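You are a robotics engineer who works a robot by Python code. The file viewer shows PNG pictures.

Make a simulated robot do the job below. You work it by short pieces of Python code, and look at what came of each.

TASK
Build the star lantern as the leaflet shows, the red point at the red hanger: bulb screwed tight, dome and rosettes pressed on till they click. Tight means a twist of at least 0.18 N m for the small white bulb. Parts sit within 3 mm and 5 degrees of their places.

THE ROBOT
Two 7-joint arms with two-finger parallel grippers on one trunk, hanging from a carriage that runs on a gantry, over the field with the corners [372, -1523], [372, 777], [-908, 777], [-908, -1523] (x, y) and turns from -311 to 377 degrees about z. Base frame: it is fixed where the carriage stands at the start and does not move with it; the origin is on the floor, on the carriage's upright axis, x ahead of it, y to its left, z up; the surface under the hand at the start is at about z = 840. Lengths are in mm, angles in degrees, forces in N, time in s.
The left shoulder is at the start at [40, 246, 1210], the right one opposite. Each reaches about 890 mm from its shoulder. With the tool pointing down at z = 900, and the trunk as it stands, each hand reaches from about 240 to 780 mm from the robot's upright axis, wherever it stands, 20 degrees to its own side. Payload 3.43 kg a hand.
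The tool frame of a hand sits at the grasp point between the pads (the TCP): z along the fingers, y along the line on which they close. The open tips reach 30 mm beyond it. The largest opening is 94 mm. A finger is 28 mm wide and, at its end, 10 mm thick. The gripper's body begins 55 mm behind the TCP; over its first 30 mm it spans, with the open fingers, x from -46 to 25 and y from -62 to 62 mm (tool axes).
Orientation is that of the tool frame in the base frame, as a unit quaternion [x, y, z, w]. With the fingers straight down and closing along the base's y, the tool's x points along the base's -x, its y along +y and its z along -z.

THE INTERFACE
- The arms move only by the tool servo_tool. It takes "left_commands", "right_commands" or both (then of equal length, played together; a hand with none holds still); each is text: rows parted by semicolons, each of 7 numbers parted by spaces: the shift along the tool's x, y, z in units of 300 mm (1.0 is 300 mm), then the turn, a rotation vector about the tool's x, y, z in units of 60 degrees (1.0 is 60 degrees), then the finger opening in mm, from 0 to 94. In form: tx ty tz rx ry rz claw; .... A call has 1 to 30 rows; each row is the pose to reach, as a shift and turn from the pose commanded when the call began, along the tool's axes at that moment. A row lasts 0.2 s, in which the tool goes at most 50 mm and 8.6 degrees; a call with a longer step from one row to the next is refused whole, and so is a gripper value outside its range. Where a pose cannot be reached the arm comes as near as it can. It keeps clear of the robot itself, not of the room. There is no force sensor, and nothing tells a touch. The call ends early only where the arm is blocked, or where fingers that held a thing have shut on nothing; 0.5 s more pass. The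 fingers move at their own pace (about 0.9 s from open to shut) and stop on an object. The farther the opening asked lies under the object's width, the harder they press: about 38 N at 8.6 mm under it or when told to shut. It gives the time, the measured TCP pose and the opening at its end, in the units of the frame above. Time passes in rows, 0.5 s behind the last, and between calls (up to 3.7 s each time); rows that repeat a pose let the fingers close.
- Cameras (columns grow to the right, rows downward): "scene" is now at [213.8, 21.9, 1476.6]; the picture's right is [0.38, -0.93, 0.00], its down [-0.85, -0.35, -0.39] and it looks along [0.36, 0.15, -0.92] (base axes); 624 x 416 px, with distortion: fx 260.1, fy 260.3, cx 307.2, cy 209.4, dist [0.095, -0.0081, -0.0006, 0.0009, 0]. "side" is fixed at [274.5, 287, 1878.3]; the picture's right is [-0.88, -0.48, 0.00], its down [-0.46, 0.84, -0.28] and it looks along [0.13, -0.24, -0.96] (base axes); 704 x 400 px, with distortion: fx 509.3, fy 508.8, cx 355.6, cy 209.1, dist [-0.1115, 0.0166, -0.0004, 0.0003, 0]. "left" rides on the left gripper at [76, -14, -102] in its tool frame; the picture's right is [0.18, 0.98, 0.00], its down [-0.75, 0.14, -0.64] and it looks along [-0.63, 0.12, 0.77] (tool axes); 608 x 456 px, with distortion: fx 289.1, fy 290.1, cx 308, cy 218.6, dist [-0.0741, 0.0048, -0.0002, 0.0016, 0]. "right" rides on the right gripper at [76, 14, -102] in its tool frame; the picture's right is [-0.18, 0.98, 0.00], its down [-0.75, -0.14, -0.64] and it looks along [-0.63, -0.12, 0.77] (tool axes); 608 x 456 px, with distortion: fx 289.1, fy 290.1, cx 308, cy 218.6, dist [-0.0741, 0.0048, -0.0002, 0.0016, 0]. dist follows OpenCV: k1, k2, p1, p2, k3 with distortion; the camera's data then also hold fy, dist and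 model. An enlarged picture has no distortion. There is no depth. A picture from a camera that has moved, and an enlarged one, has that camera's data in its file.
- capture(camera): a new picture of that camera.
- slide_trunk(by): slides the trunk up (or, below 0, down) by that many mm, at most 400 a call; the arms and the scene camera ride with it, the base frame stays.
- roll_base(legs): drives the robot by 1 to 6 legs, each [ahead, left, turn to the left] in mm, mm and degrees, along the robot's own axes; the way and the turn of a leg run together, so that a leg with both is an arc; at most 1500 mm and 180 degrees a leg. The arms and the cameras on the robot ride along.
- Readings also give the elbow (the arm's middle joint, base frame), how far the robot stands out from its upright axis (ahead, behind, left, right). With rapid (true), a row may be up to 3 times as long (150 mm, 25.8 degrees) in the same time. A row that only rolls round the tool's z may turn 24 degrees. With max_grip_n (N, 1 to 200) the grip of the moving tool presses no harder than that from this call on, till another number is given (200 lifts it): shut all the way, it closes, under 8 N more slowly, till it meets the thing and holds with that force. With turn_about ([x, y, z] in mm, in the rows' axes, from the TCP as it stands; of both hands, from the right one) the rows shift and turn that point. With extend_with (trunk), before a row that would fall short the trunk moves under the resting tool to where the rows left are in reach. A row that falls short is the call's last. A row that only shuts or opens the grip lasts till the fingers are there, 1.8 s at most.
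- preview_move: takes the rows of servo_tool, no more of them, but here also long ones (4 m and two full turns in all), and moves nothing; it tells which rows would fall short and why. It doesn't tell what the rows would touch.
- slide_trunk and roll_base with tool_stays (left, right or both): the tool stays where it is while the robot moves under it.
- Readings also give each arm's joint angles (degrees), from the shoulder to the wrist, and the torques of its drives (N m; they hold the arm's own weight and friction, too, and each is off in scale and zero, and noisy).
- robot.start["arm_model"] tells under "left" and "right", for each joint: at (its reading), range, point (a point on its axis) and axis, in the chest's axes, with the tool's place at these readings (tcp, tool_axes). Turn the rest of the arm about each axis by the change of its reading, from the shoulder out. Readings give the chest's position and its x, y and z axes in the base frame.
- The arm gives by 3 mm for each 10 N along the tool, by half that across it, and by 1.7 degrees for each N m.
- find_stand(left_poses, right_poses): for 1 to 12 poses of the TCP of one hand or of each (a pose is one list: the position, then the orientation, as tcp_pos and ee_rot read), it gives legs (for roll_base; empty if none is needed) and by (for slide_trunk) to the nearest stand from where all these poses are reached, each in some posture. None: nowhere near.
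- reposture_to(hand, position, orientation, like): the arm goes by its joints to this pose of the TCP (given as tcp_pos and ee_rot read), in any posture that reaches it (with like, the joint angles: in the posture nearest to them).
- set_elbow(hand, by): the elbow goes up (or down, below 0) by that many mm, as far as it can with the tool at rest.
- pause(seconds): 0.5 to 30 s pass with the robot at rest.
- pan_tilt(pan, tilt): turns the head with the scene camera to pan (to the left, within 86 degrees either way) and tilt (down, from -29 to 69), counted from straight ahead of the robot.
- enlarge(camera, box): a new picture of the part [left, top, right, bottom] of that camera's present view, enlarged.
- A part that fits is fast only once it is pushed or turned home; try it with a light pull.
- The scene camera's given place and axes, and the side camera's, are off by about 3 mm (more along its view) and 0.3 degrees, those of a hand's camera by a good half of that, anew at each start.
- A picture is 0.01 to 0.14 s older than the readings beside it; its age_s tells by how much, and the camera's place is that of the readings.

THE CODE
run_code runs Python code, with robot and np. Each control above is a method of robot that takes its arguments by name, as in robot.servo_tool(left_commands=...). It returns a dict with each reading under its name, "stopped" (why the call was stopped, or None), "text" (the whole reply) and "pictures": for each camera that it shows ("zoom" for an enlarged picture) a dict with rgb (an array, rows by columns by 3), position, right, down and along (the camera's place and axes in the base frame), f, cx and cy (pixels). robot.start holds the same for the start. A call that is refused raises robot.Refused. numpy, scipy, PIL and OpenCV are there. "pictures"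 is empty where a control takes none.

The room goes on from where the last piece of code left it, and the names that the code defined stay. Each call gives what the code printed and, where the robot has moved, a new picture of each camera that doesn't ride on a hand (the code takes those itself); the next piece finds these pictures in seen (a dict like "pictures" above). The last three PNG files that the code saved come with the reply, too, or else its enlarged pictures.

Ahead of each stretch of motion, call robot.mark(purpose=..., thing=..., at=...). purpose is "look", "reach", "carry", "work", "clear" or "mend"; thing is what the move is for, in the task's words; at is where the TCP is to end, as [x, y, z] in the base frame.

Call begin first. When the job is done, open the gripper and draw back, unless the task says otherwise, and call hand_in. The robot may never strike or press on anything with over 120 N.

Request:
begin()

```text
The code runs in /workdir/runs/start0.
time_s: 0.0
left_tcp_pos: [423.7, 188.8, 1088.1]
left_ee_rot: [0.001, 1.0, 0.0, -0.001]
left_finger_gap: 94.0
left_joint angles: [124.8, 39.6, -106.8, 116.8, -83.7, 26.2, 164.6]
left_joint torques: [16.97, -1.26, 7.55, -5.72, -0.02, -0.14, -0.01]
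left_elbow: [274.9, 439.6, 1361.4]
right_tcp_pos: [420.9, -194.4, 1086.4]
right_ee_rot: [0.001, 1.0, 0.0, 0.0]
right_finger_gap: 94.1
right_joint angles: [125.1, 40.6, -107.2, 117.5, -83.6, 26.2, 164.4]
right_joint torques: [17.19, -2.36, 6.06, -3.99, 0.2, 0.11, 0.01]
right_elbow: [272.4, -444.4, 1358.6]
trunk travel left (down, up): [-523.0, 258.0]
robot x, y, heading: [1.2, -1.3, -0.1]
stands out: [472.0, 94.0, 513.0, 518.0]
chest position: [0.6, -0.4, 1209.6]
chest axes: [[1.0, 0.0, 0.0], [0.0, 1.0, 0.0], [0.0, 0.0, 1.0]]
head pan, tilt: [22.1, 67.1]
at 0 s; pictures: scene, side
```

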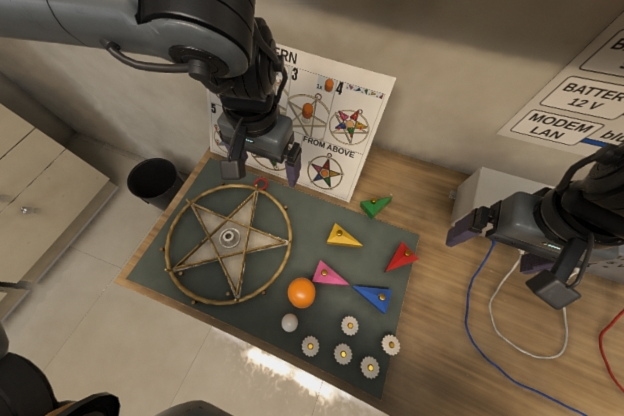

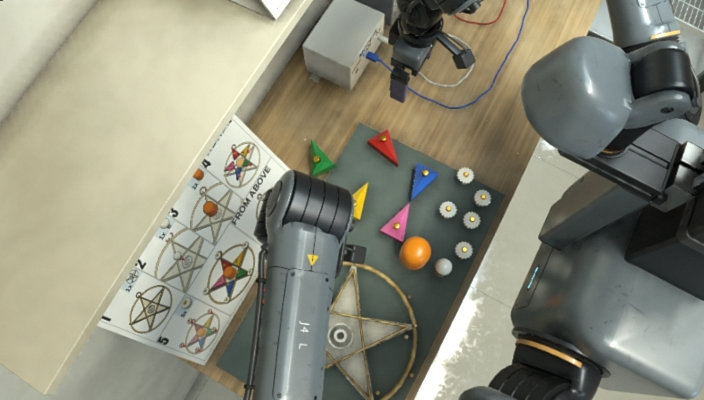

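```python
from PIL import Image
import cv2, json
def save(p,name):
    Image.fromarray(p['rgb']).save(name)
print(robot.start.keys())
print(robot.start['arm_model'])
r=robot.enlarge(camera='side',box=[90,110,310,370]); save(r['pictures']['zoom'],'a.png'); print({k:v for k,v in r['pictures']['zoom'].items() if k!='rgb'}, r['pictures']['zoom']['rgb'].shape)
r=robot.enlarge(camera='scene',box=[200,40,400,210]); save(r['pictures']['zoom'],'b.png')
r=robot.capture(camera='left'); save(r['pictures']['left'],'c.png'); print({k:v for k,v in r['pictures']['left'].items() if k!='rgb'})
```

```text
dict_keys(['stopped', 'text', 'time_s', 'left_tcp_pos', 'left_ee_rot', 'left_finger_gap', 'left_joint angles', 'left_joint torques', 'left_elbow', 'right_tcp_pos', 'right_ee_rot', 'right_finger_gap', 'right_joint angles', 'right_joint torques', 'right_elbow', 'trunk travel left (down, up)', 'robot x, y, heading', 'stands out', 'chest position', 'chest axes', 'head pan, tilt', 'pictures', 'arm_model'])
{'left': {'at': [124.79, 39.64, -106.85, 116.76, -83.65, 26.24, 164.63], 'range': [[-66.0, 170.0], [-23.0, 147.0], [-147.0, 147.0], [2.0, 144.0], [-84.0, 84.0], [-115.0, 115.0], [-172.0, 172.0]], 'point': [[40.0, 173.2, 0.0], [40.0, 246.2, 0.0], [104.3, 311.0, 44.7], [275.1, 439.3, 152.3], [390.1, 179.1, 138.1], [423.4, 188.3, 68.0], [423.4, 188.3, 13.0]], 'axis': [[0.0, -1.0, 0.0], [-0.5706, 0.0, 0.8212], [-0.6324, -0.638, -0.4394], [0.3943, 0.2232, -0.8915], [-0.8649, -0.2378, -0.442], [-0.2652, 0.9642, 0.0001], [0.0001, 0.0, 1.0]], 'slides': [False, False, False, False, False, False, False], 'tcp': [423.4, 188.3, -122.0], 'tool_axes': [[-1.0, -0.0002, 0.0001], [-0.0002, 1.0, 0.0], [-0.0001, 0.0, -1.0]]}, 'right': {'at': [125.1, 40.58, -107.19, 117.51, -83.65, 26.16, 164.38], 'range': [[-66.0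, 170.0], [-23.0, 147.0], [-147.0, 147.0], [2.0, 144.0], [-84.0, 84.0], [-115.0, 115.0], [-172.0, 172.0]], 'point': [[40.0, -173.2, 0.0], [40.0, -246.2, 0.0], [103.2, -312.3, 44.4], [271.7, -443.9, 151.6], [387.8, -184.2, 137.3], [421.0, -193.5, 67.1], [421.0, -193.5, 12.1]], 'axis': [[0.0, -1.0, 0.0], [0.575, 0.0, -0.8182], [0.6214, -0.6505, 0.4367], [-0.3921, 0.2244, 0.8921], [0.8645, -0.2417, 0.4407], [0.2692, 0.9631, 0.0], [-0.0002, 0.0001, -1.0]], 'slides': [False, False, False, False, False, False, False], 'tcp': [420.9, -193.5, -122.9], 'tool_axes': [[-1.0, 0.0001, 0.0002], [0.0001, 1.0, 0.0001], [-0.0002, 0.0001, -1.0]]}}
{'position': array([ 274.5,  287. , 1878.3]), 'right': array([-0.8781, -0.4785,  0.    ]), 'down': array([-0.4598,  0.8437, -0.277 ]), 'along': array([ 0.1326, -0.2433, -0.9609]), 'f': 745.2, 'cx': 586.9, 'cy': 150.3, 'age_s': 0.03} (397, 704, 3)
{'position': array([ 347.4,  174.1, 1191.6]), 'right': array([-1.837e-01,  9.830e-01, -6.000e-04]), 'down': array([0.7531, 0.1411, 0.6425]), 'along': array([ 0.6317,  0.1176, -0.7663]), 'f': 289.1, 'cx': 308.0, 'cy': 218.6, 'fy': 290.1, 'dist': array([-0.0741,  0.0048, -0.0002,  0.0016,  0.    ]), 'model': 'radial', 'age_s': 0.021}
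at 0 s; pictures: a.png, b.png, c.png
```

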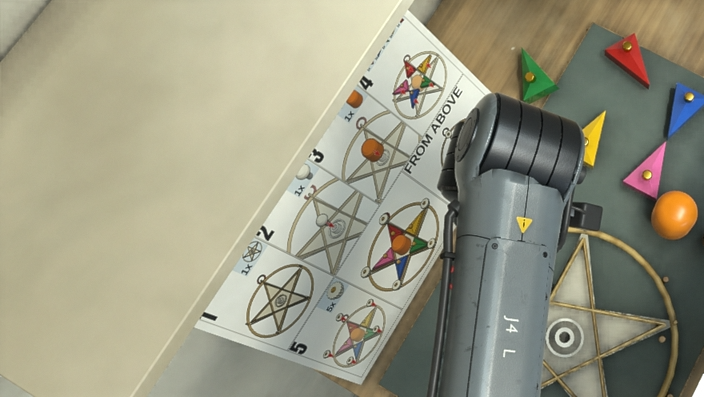

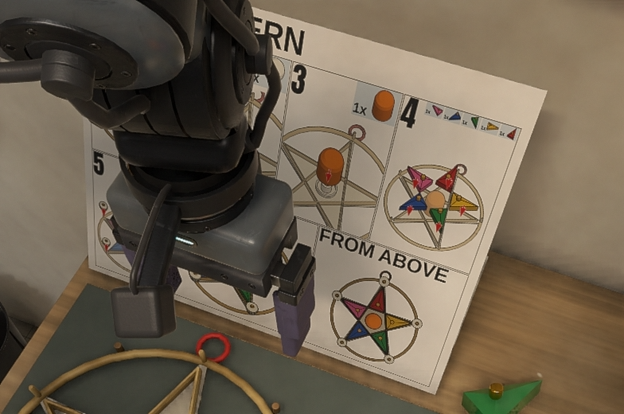

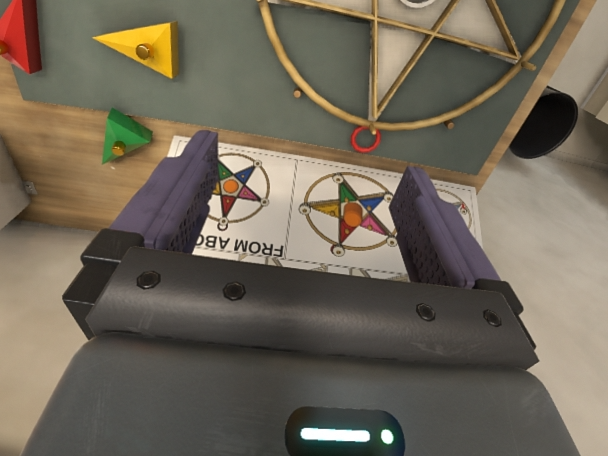

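```python
def zoom(cam,box,name=None,rot=0,scale=1):
    r=robot.enlarge(camera=cam,box=box); p=r['pictures']['zoom']
    if name:
        im=Image.fromarray(p['rgb'])
        if scale!=1: im=im.resize((int(im.width*scale),int(im.height*scale)),Image.LANCZOS)
        if rot: im=im.rotate(rot,expand=True,resample=Image.BICUBIC)
        im.save(name)
    return p
zoom('scene',[295,140,365,200],'a.png',scale=1.5)
zoom('scene',[320,75,395,150],'b.png',scale=1.5)
zoom('side',[130,190,250,300],'c.png',rot=-55,scale=1.5)
```

```text
at 0 s; pictures: a.png, b.png, c.png
```

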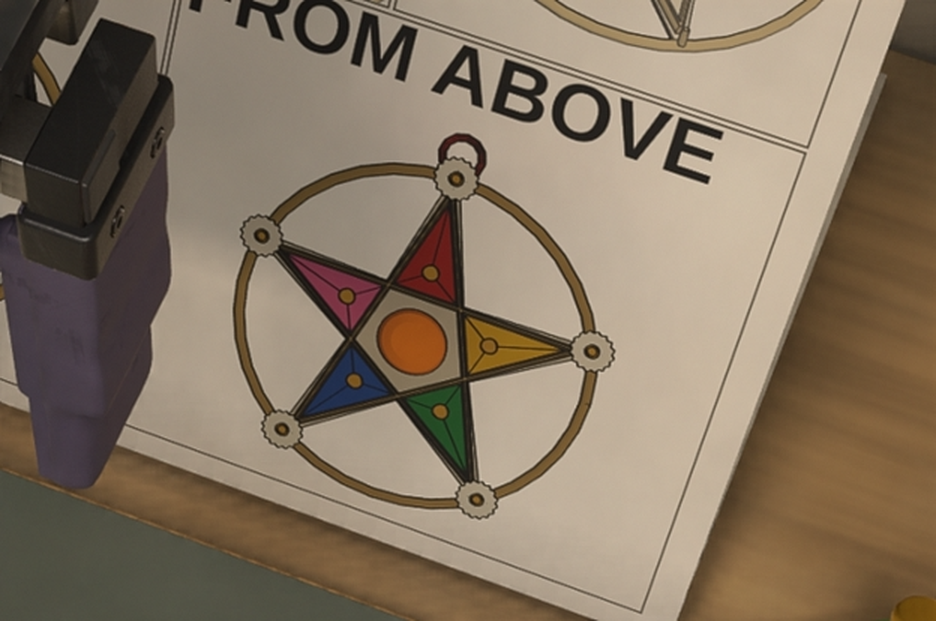

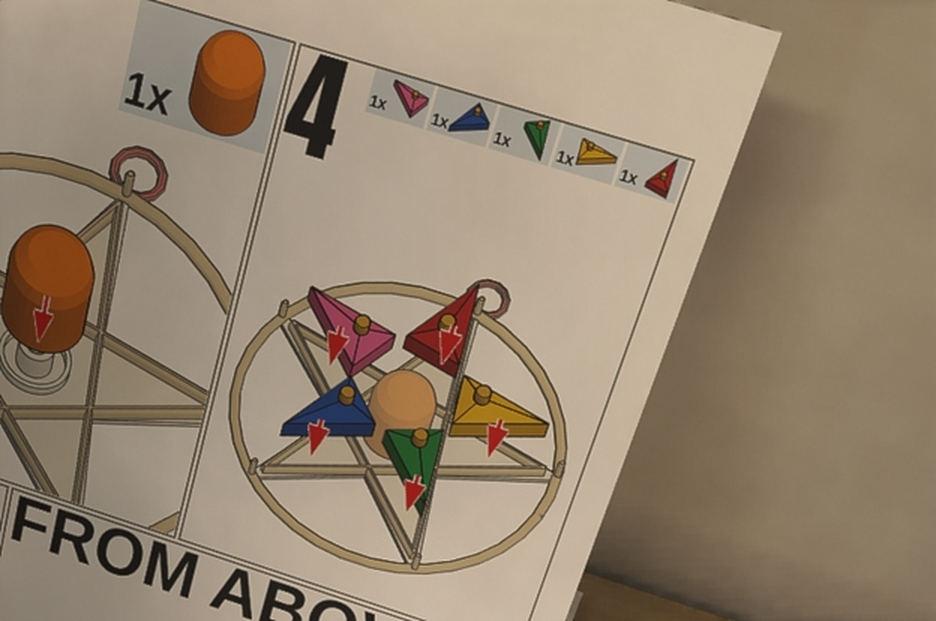

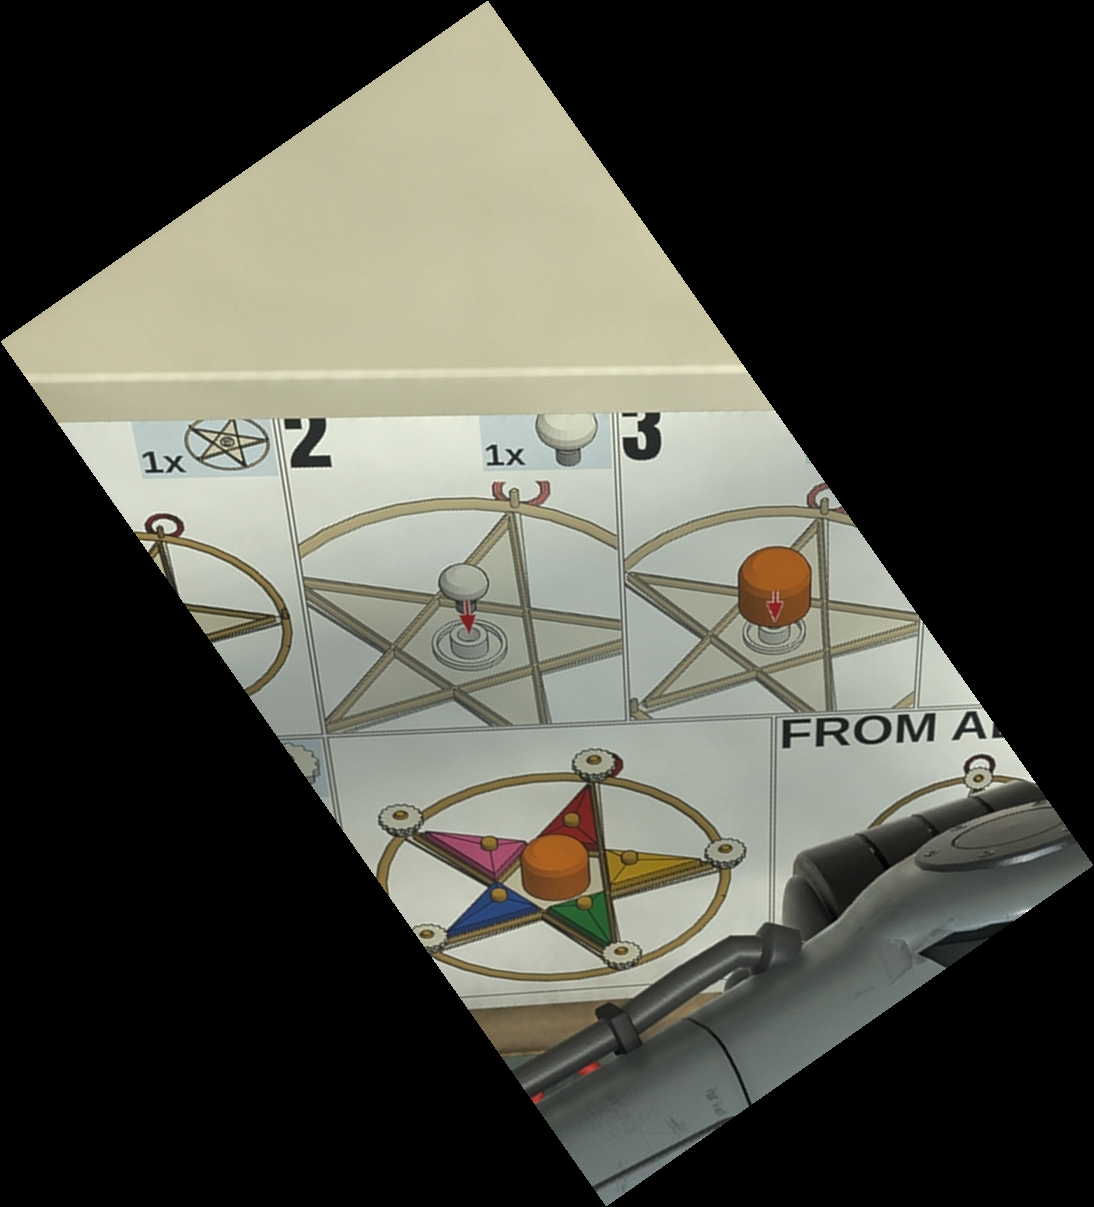

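```python
zoom('side',[165,285,235,360],'a.png',rot=-55,scale=1.5)
zoom('side',[195,235,265,310],'b.png',rot=-55,scale=1.5)
zoom('scene',[150,165,310,315],'c.png',scale=2)
```

```text
at 0 s; pictures: a.png, b.png, c.png
```

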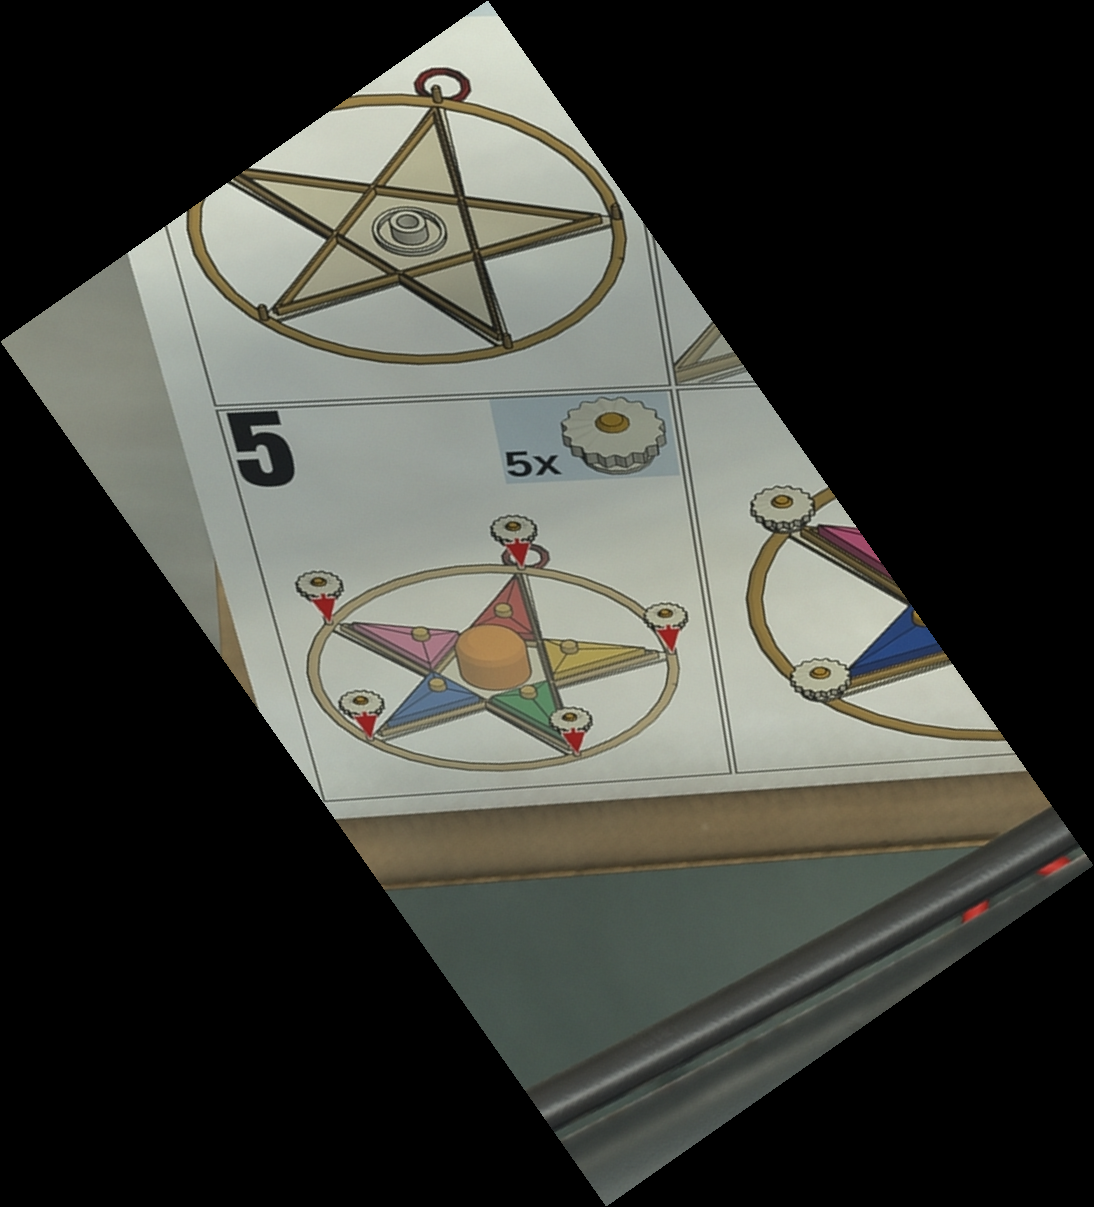

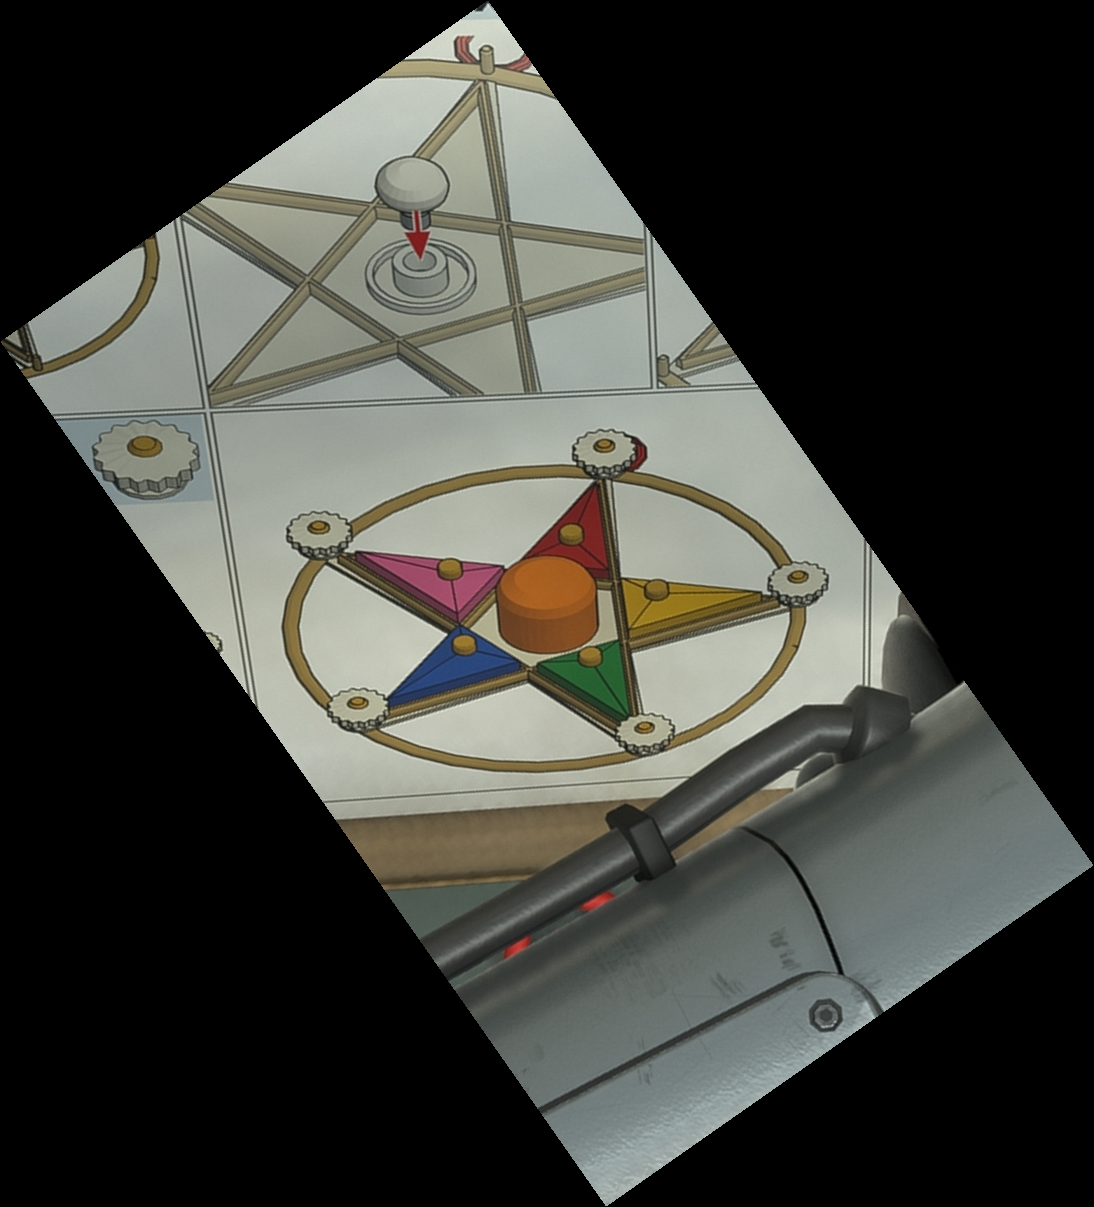

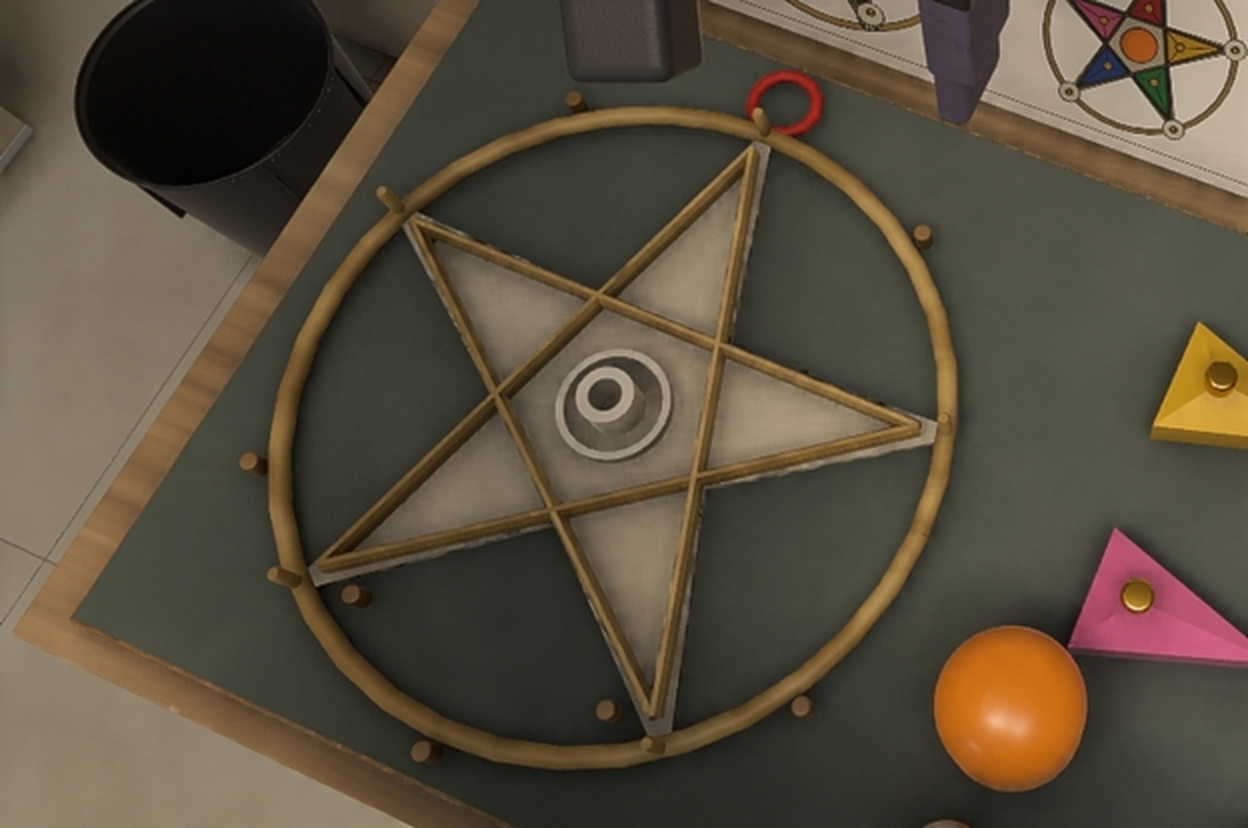

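```python
Z={}
Z['s1']=zoom('scene',[270,270,360,360],'a.png',scale=2)
Z['d1']=zoom('side',[390,190,500,290],'b.png',scale=2)
Z['s2']=zoom('scene',[300,180,440,320],'c.png',scale=2)
for k in Z: print(k,{a:b for a,b in Z[k].items() if a!='rgb'},Z[k]['rgb'].shape)
```

```text
s1 {'position': array([ 213.8,   21.9, 1476.6]), 'right': array([ 0.3767, -0.9263,  0.    ]), 'down': array([-0.8531, -0.3469, -0.3897]), 'along': array([ 0.361 ,  0.1468, -0.921 ]), 'f': 1247.2, 'cx': 275.2, 'cy': -288.0, 'age_s': 0.046} (414, 624, 3)
d1 {'position': array([ 274.5,  287. , 1878.3]), 'right': array([-0.8781, -0.4785,  0.    ]), 'down': array([-0.4598,  0.8437, -0.277 ]), 'along': array([ 0.1326, -0.2433, -0.9609]), 'f': 1996.6, 'cx': -1.9, 'cy': 75.3, 'age_s': 0.03} (397, 704, 3)
s2 {'position': array([ 213.8,   21.9, 1476.6]), 'right': array([ 0.3767, -0.9263,  0.    ]), 'down': array([-0.8531, -0.3469, -0.3897]), 'along': array([ 0.361 ,  0.1468, -0.921 ]), 'f': 779.2, 'cx': 128.7, 'cy': 87.8, 'age_s': 0.046} (414, 624, 3)
at 0 s; pictures: a.png, b.png, c.png
```

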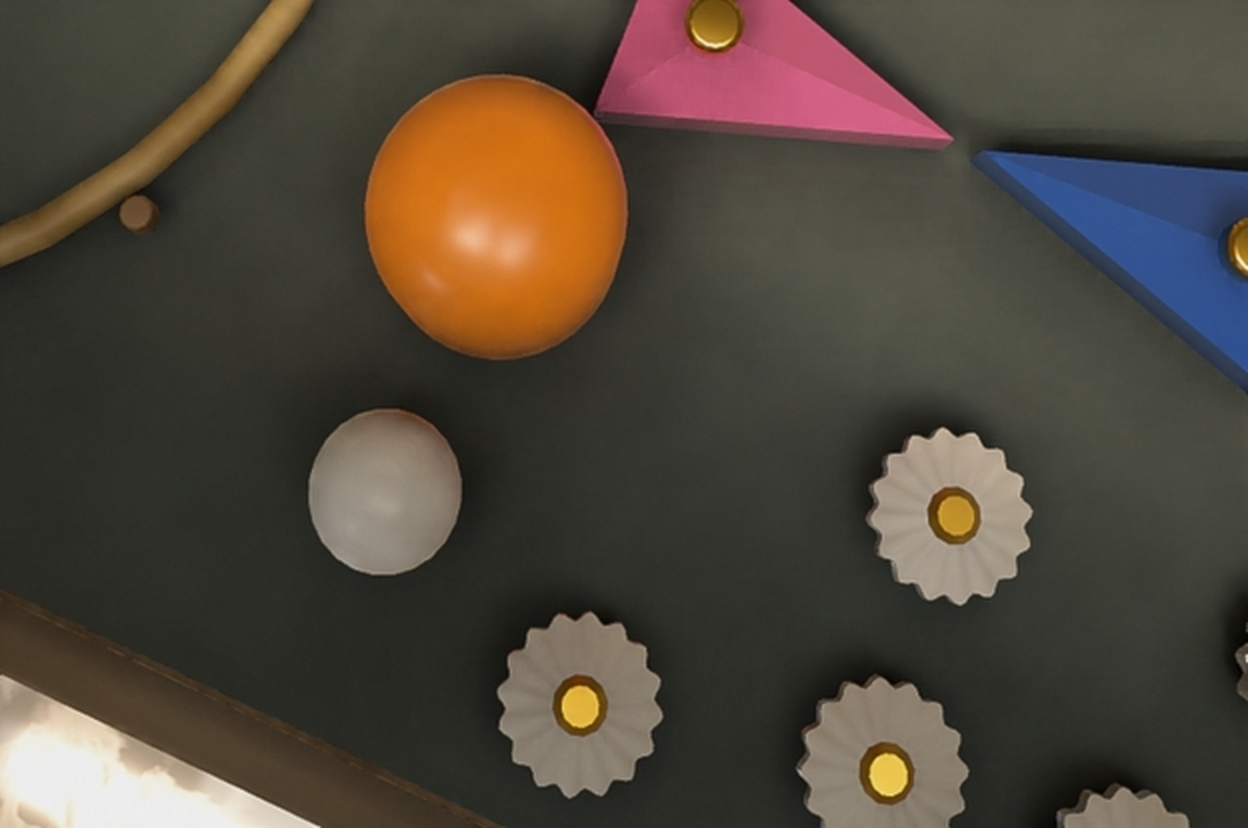

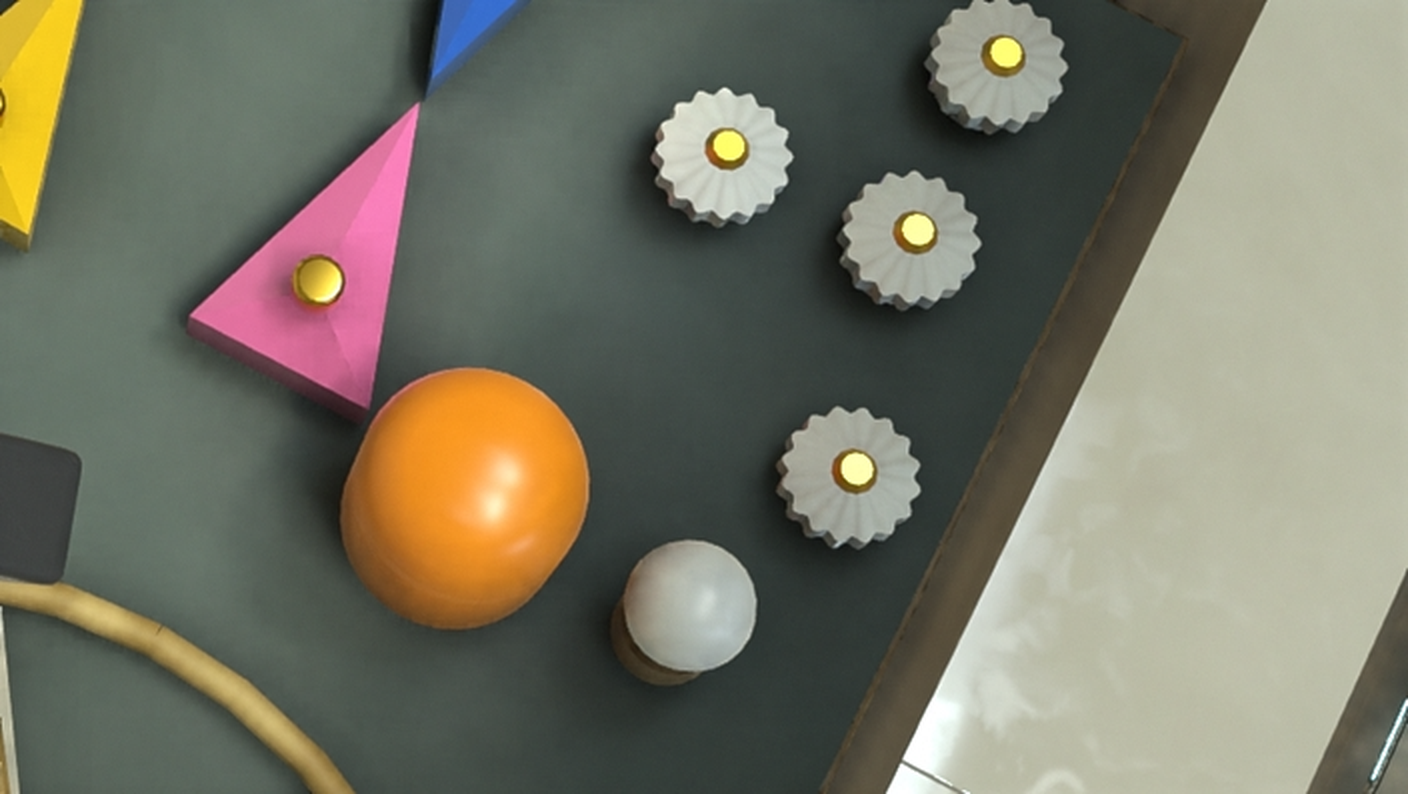

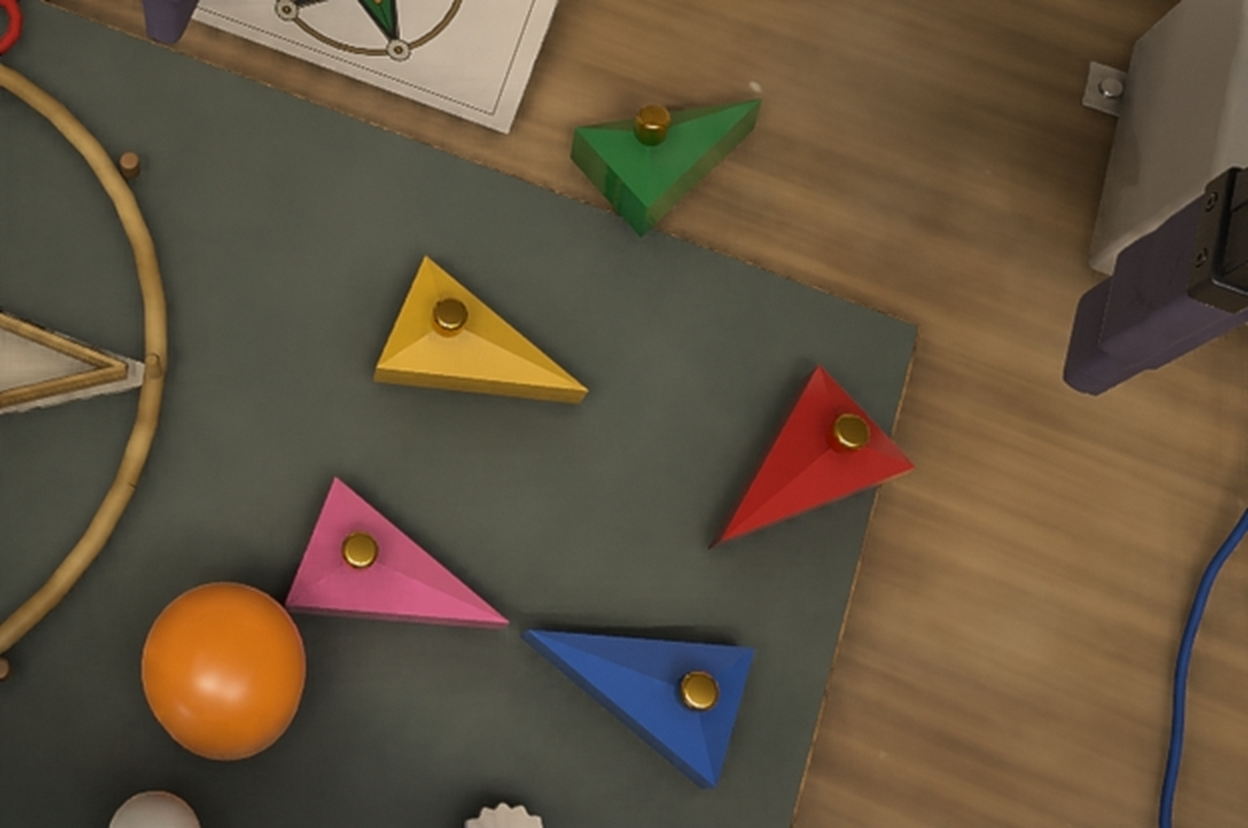

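```python
from scipy.spatial.transform import Rotation as Rot
from scipy.optimize import least_squares
np.set_printoptions(precision=2,suppress=True,linewidth=150)
def camR(p):
    R=np.array([p['right'],p['down'],p['along']]).T
    u,s,vt=np.linalg.svd(R); return u@vt
def ray(p,uv):
    fx=p['f']; fy=p.get('fy',fx)
    if 'dist' in p and p['dist'] is not None:
        K=np.array([[fx,0,p['cx']],[0,fy,p['cy']],[0,0,1.]])
        x,y=cv2.undistortPointsIter(np.array([[uv]],float),K,np.array(p['dist'],float),None,None,(3,50,1e-9))[0,0]
    else:
        x=(uv[0]-p['cx'])/fx; y=(uv[1]-p['cy'])/fy
    d=camR(p)@np.array([x,y,1.]); return np.array(p['position'],float),d/np.linalg.norm(d)
def onz(p,uv,z):
    o,d=ray(p,uv); return o+d*(z-o[2])/d[2]
def proj(p,X):
    X=np.atleast_2d(np.array(X,float)); c=(X-np.array(p['position']))@camR(p)
    x=c[:,0]/c[:,2]; y=c[:,1]/c[:,2]
    if 'dist' in p and p['dist'] is not None:
        k1,k2,p1,p2,k3=p['dist']; r2=x*x+y*y; s=1+k1*r2+k2*r2*r2+k3*r2**3
        x,y=x*s+2*p1*x*y+p2*(r2+2*x*x), y*s+p1*(r2+2*y*y)+2*p2*x*y
    return np.stack([p['f']*x+p['cx'],p.get('fy',p['f'])*y+p['cy']],1)
def tri(obs):
    A=np.zeros((3,3));b=np.zeros(3);rs=[]
    for p,uv in obs:
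        o,d=ray(p,uv); M=np.eye(3)-np.outer(d,d); A+=M;b+=M@o; rs.append((o,M))
    X=np.linalg.solve(A,b); return X,[round(float(np.linalg.norm(M@(X-o))),2) for o,M in rs]
def h(u,v,s=2): return ((u+.5)/s-.5,(v+.5)/s-.5)
for n,a,b in [('ros1',(580,706),(856,468)),('ros2',(888,774),(917,229)),('ros3',(955,515),(729,146)),('bulb',(385,491),(690,605)),('pinkknob',(714,22),(319,279)),('pinktip',(953,139),(419,102))]:
    print(n,tri([(Z['s1'],h(*a)),(Z['d1'],h(*b))]))
Z['d2']=zoom('side',[290,120,450,230],'a.png',scale=2)
Z['d3']=zoom('side',[300,260,440,400],'b.png',scale=2)
r=robot.capture(camera='right'); save(r['pictures']['right'],'c.png'); Z['r0']=r['pictures']['right']
Z['l0']=robot.capture(camera='left')['pictures']['left']
```

```text
ros1 (array([176.16,  -1.52, 862.09]), [2.32, 2.32])
ros2 (array([188.76, -69.84, 854.23]), [2.3, 2.3])
ros3 (array([243.3 , -67.33, 851.85]), [1.51, 1.51])
bulb (array([199.8 ,  54.73, 876.81]), [1.91, 1.91])
pinkknob (array([322.37,  23.38, 873.62]), [0.89, 0.89])
pinktip (array([322.8 , -40.72, 845.7 ]), [0.72, 0.72])
at 0 s; pictures: a.png, b.png, c.png
```

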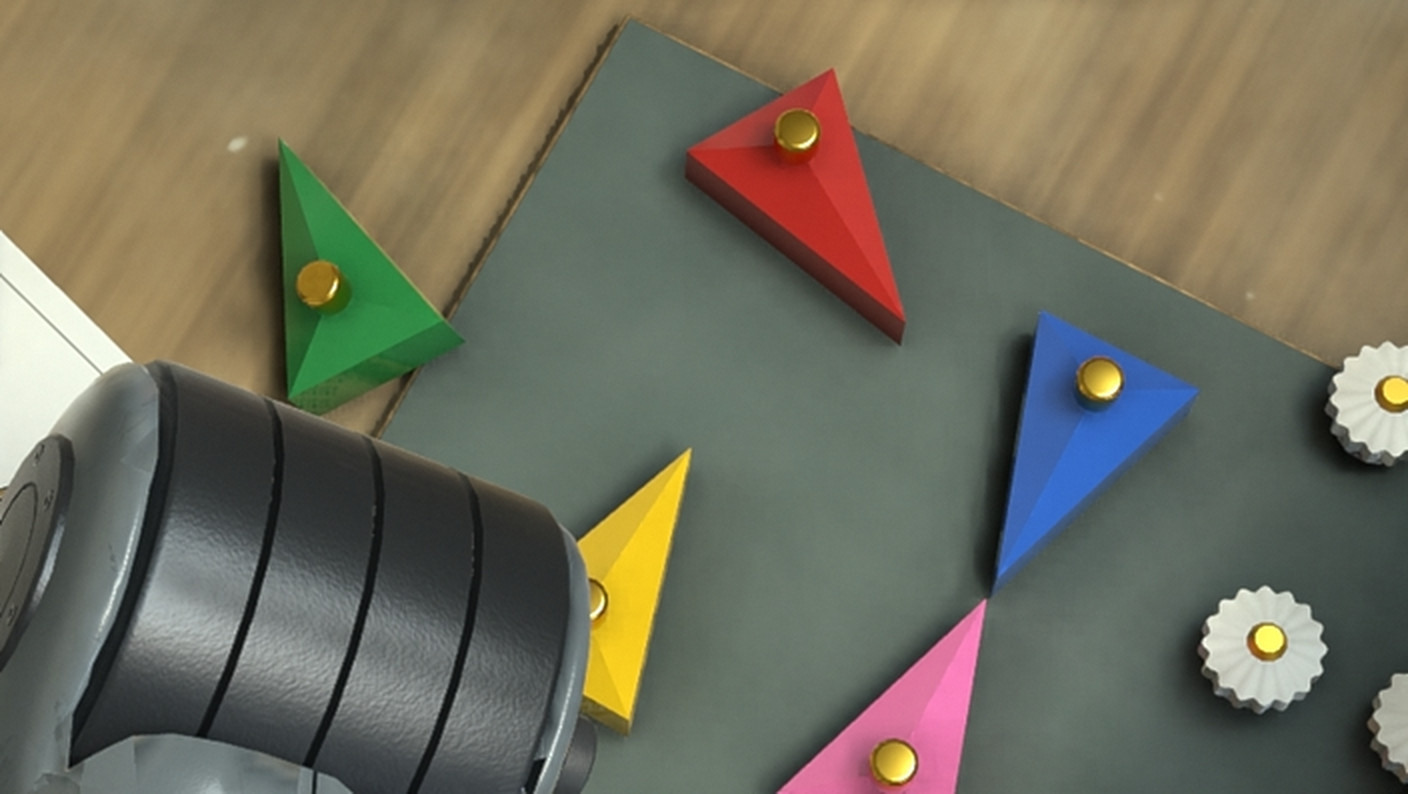

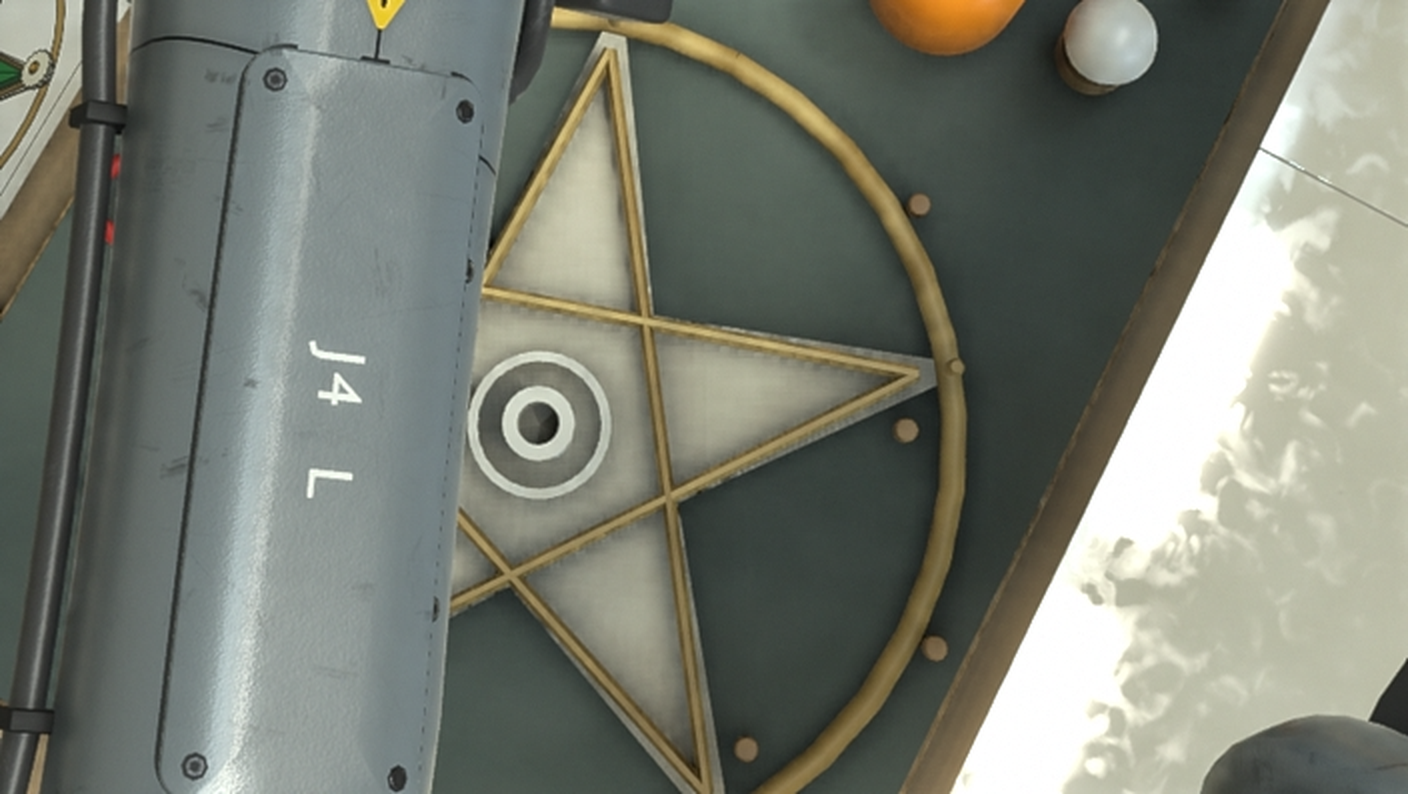

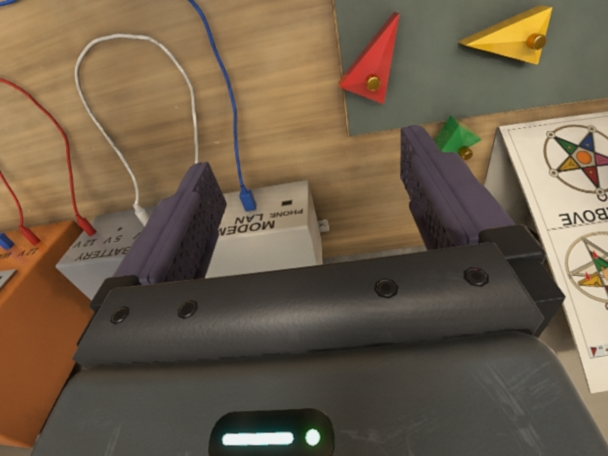

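```python
Z['l1']=zoom('left',[70,10,230,175],'a.png',scale=2)
Z['r1']=zoom('right',[330,0,560,170],'b.png',scale=2)
Z['l2']=zoom('left',[250,0,570,170],'c.png',scale=2)
```

```text
at 0 s; pictures: a.png, b.png, c.png
```

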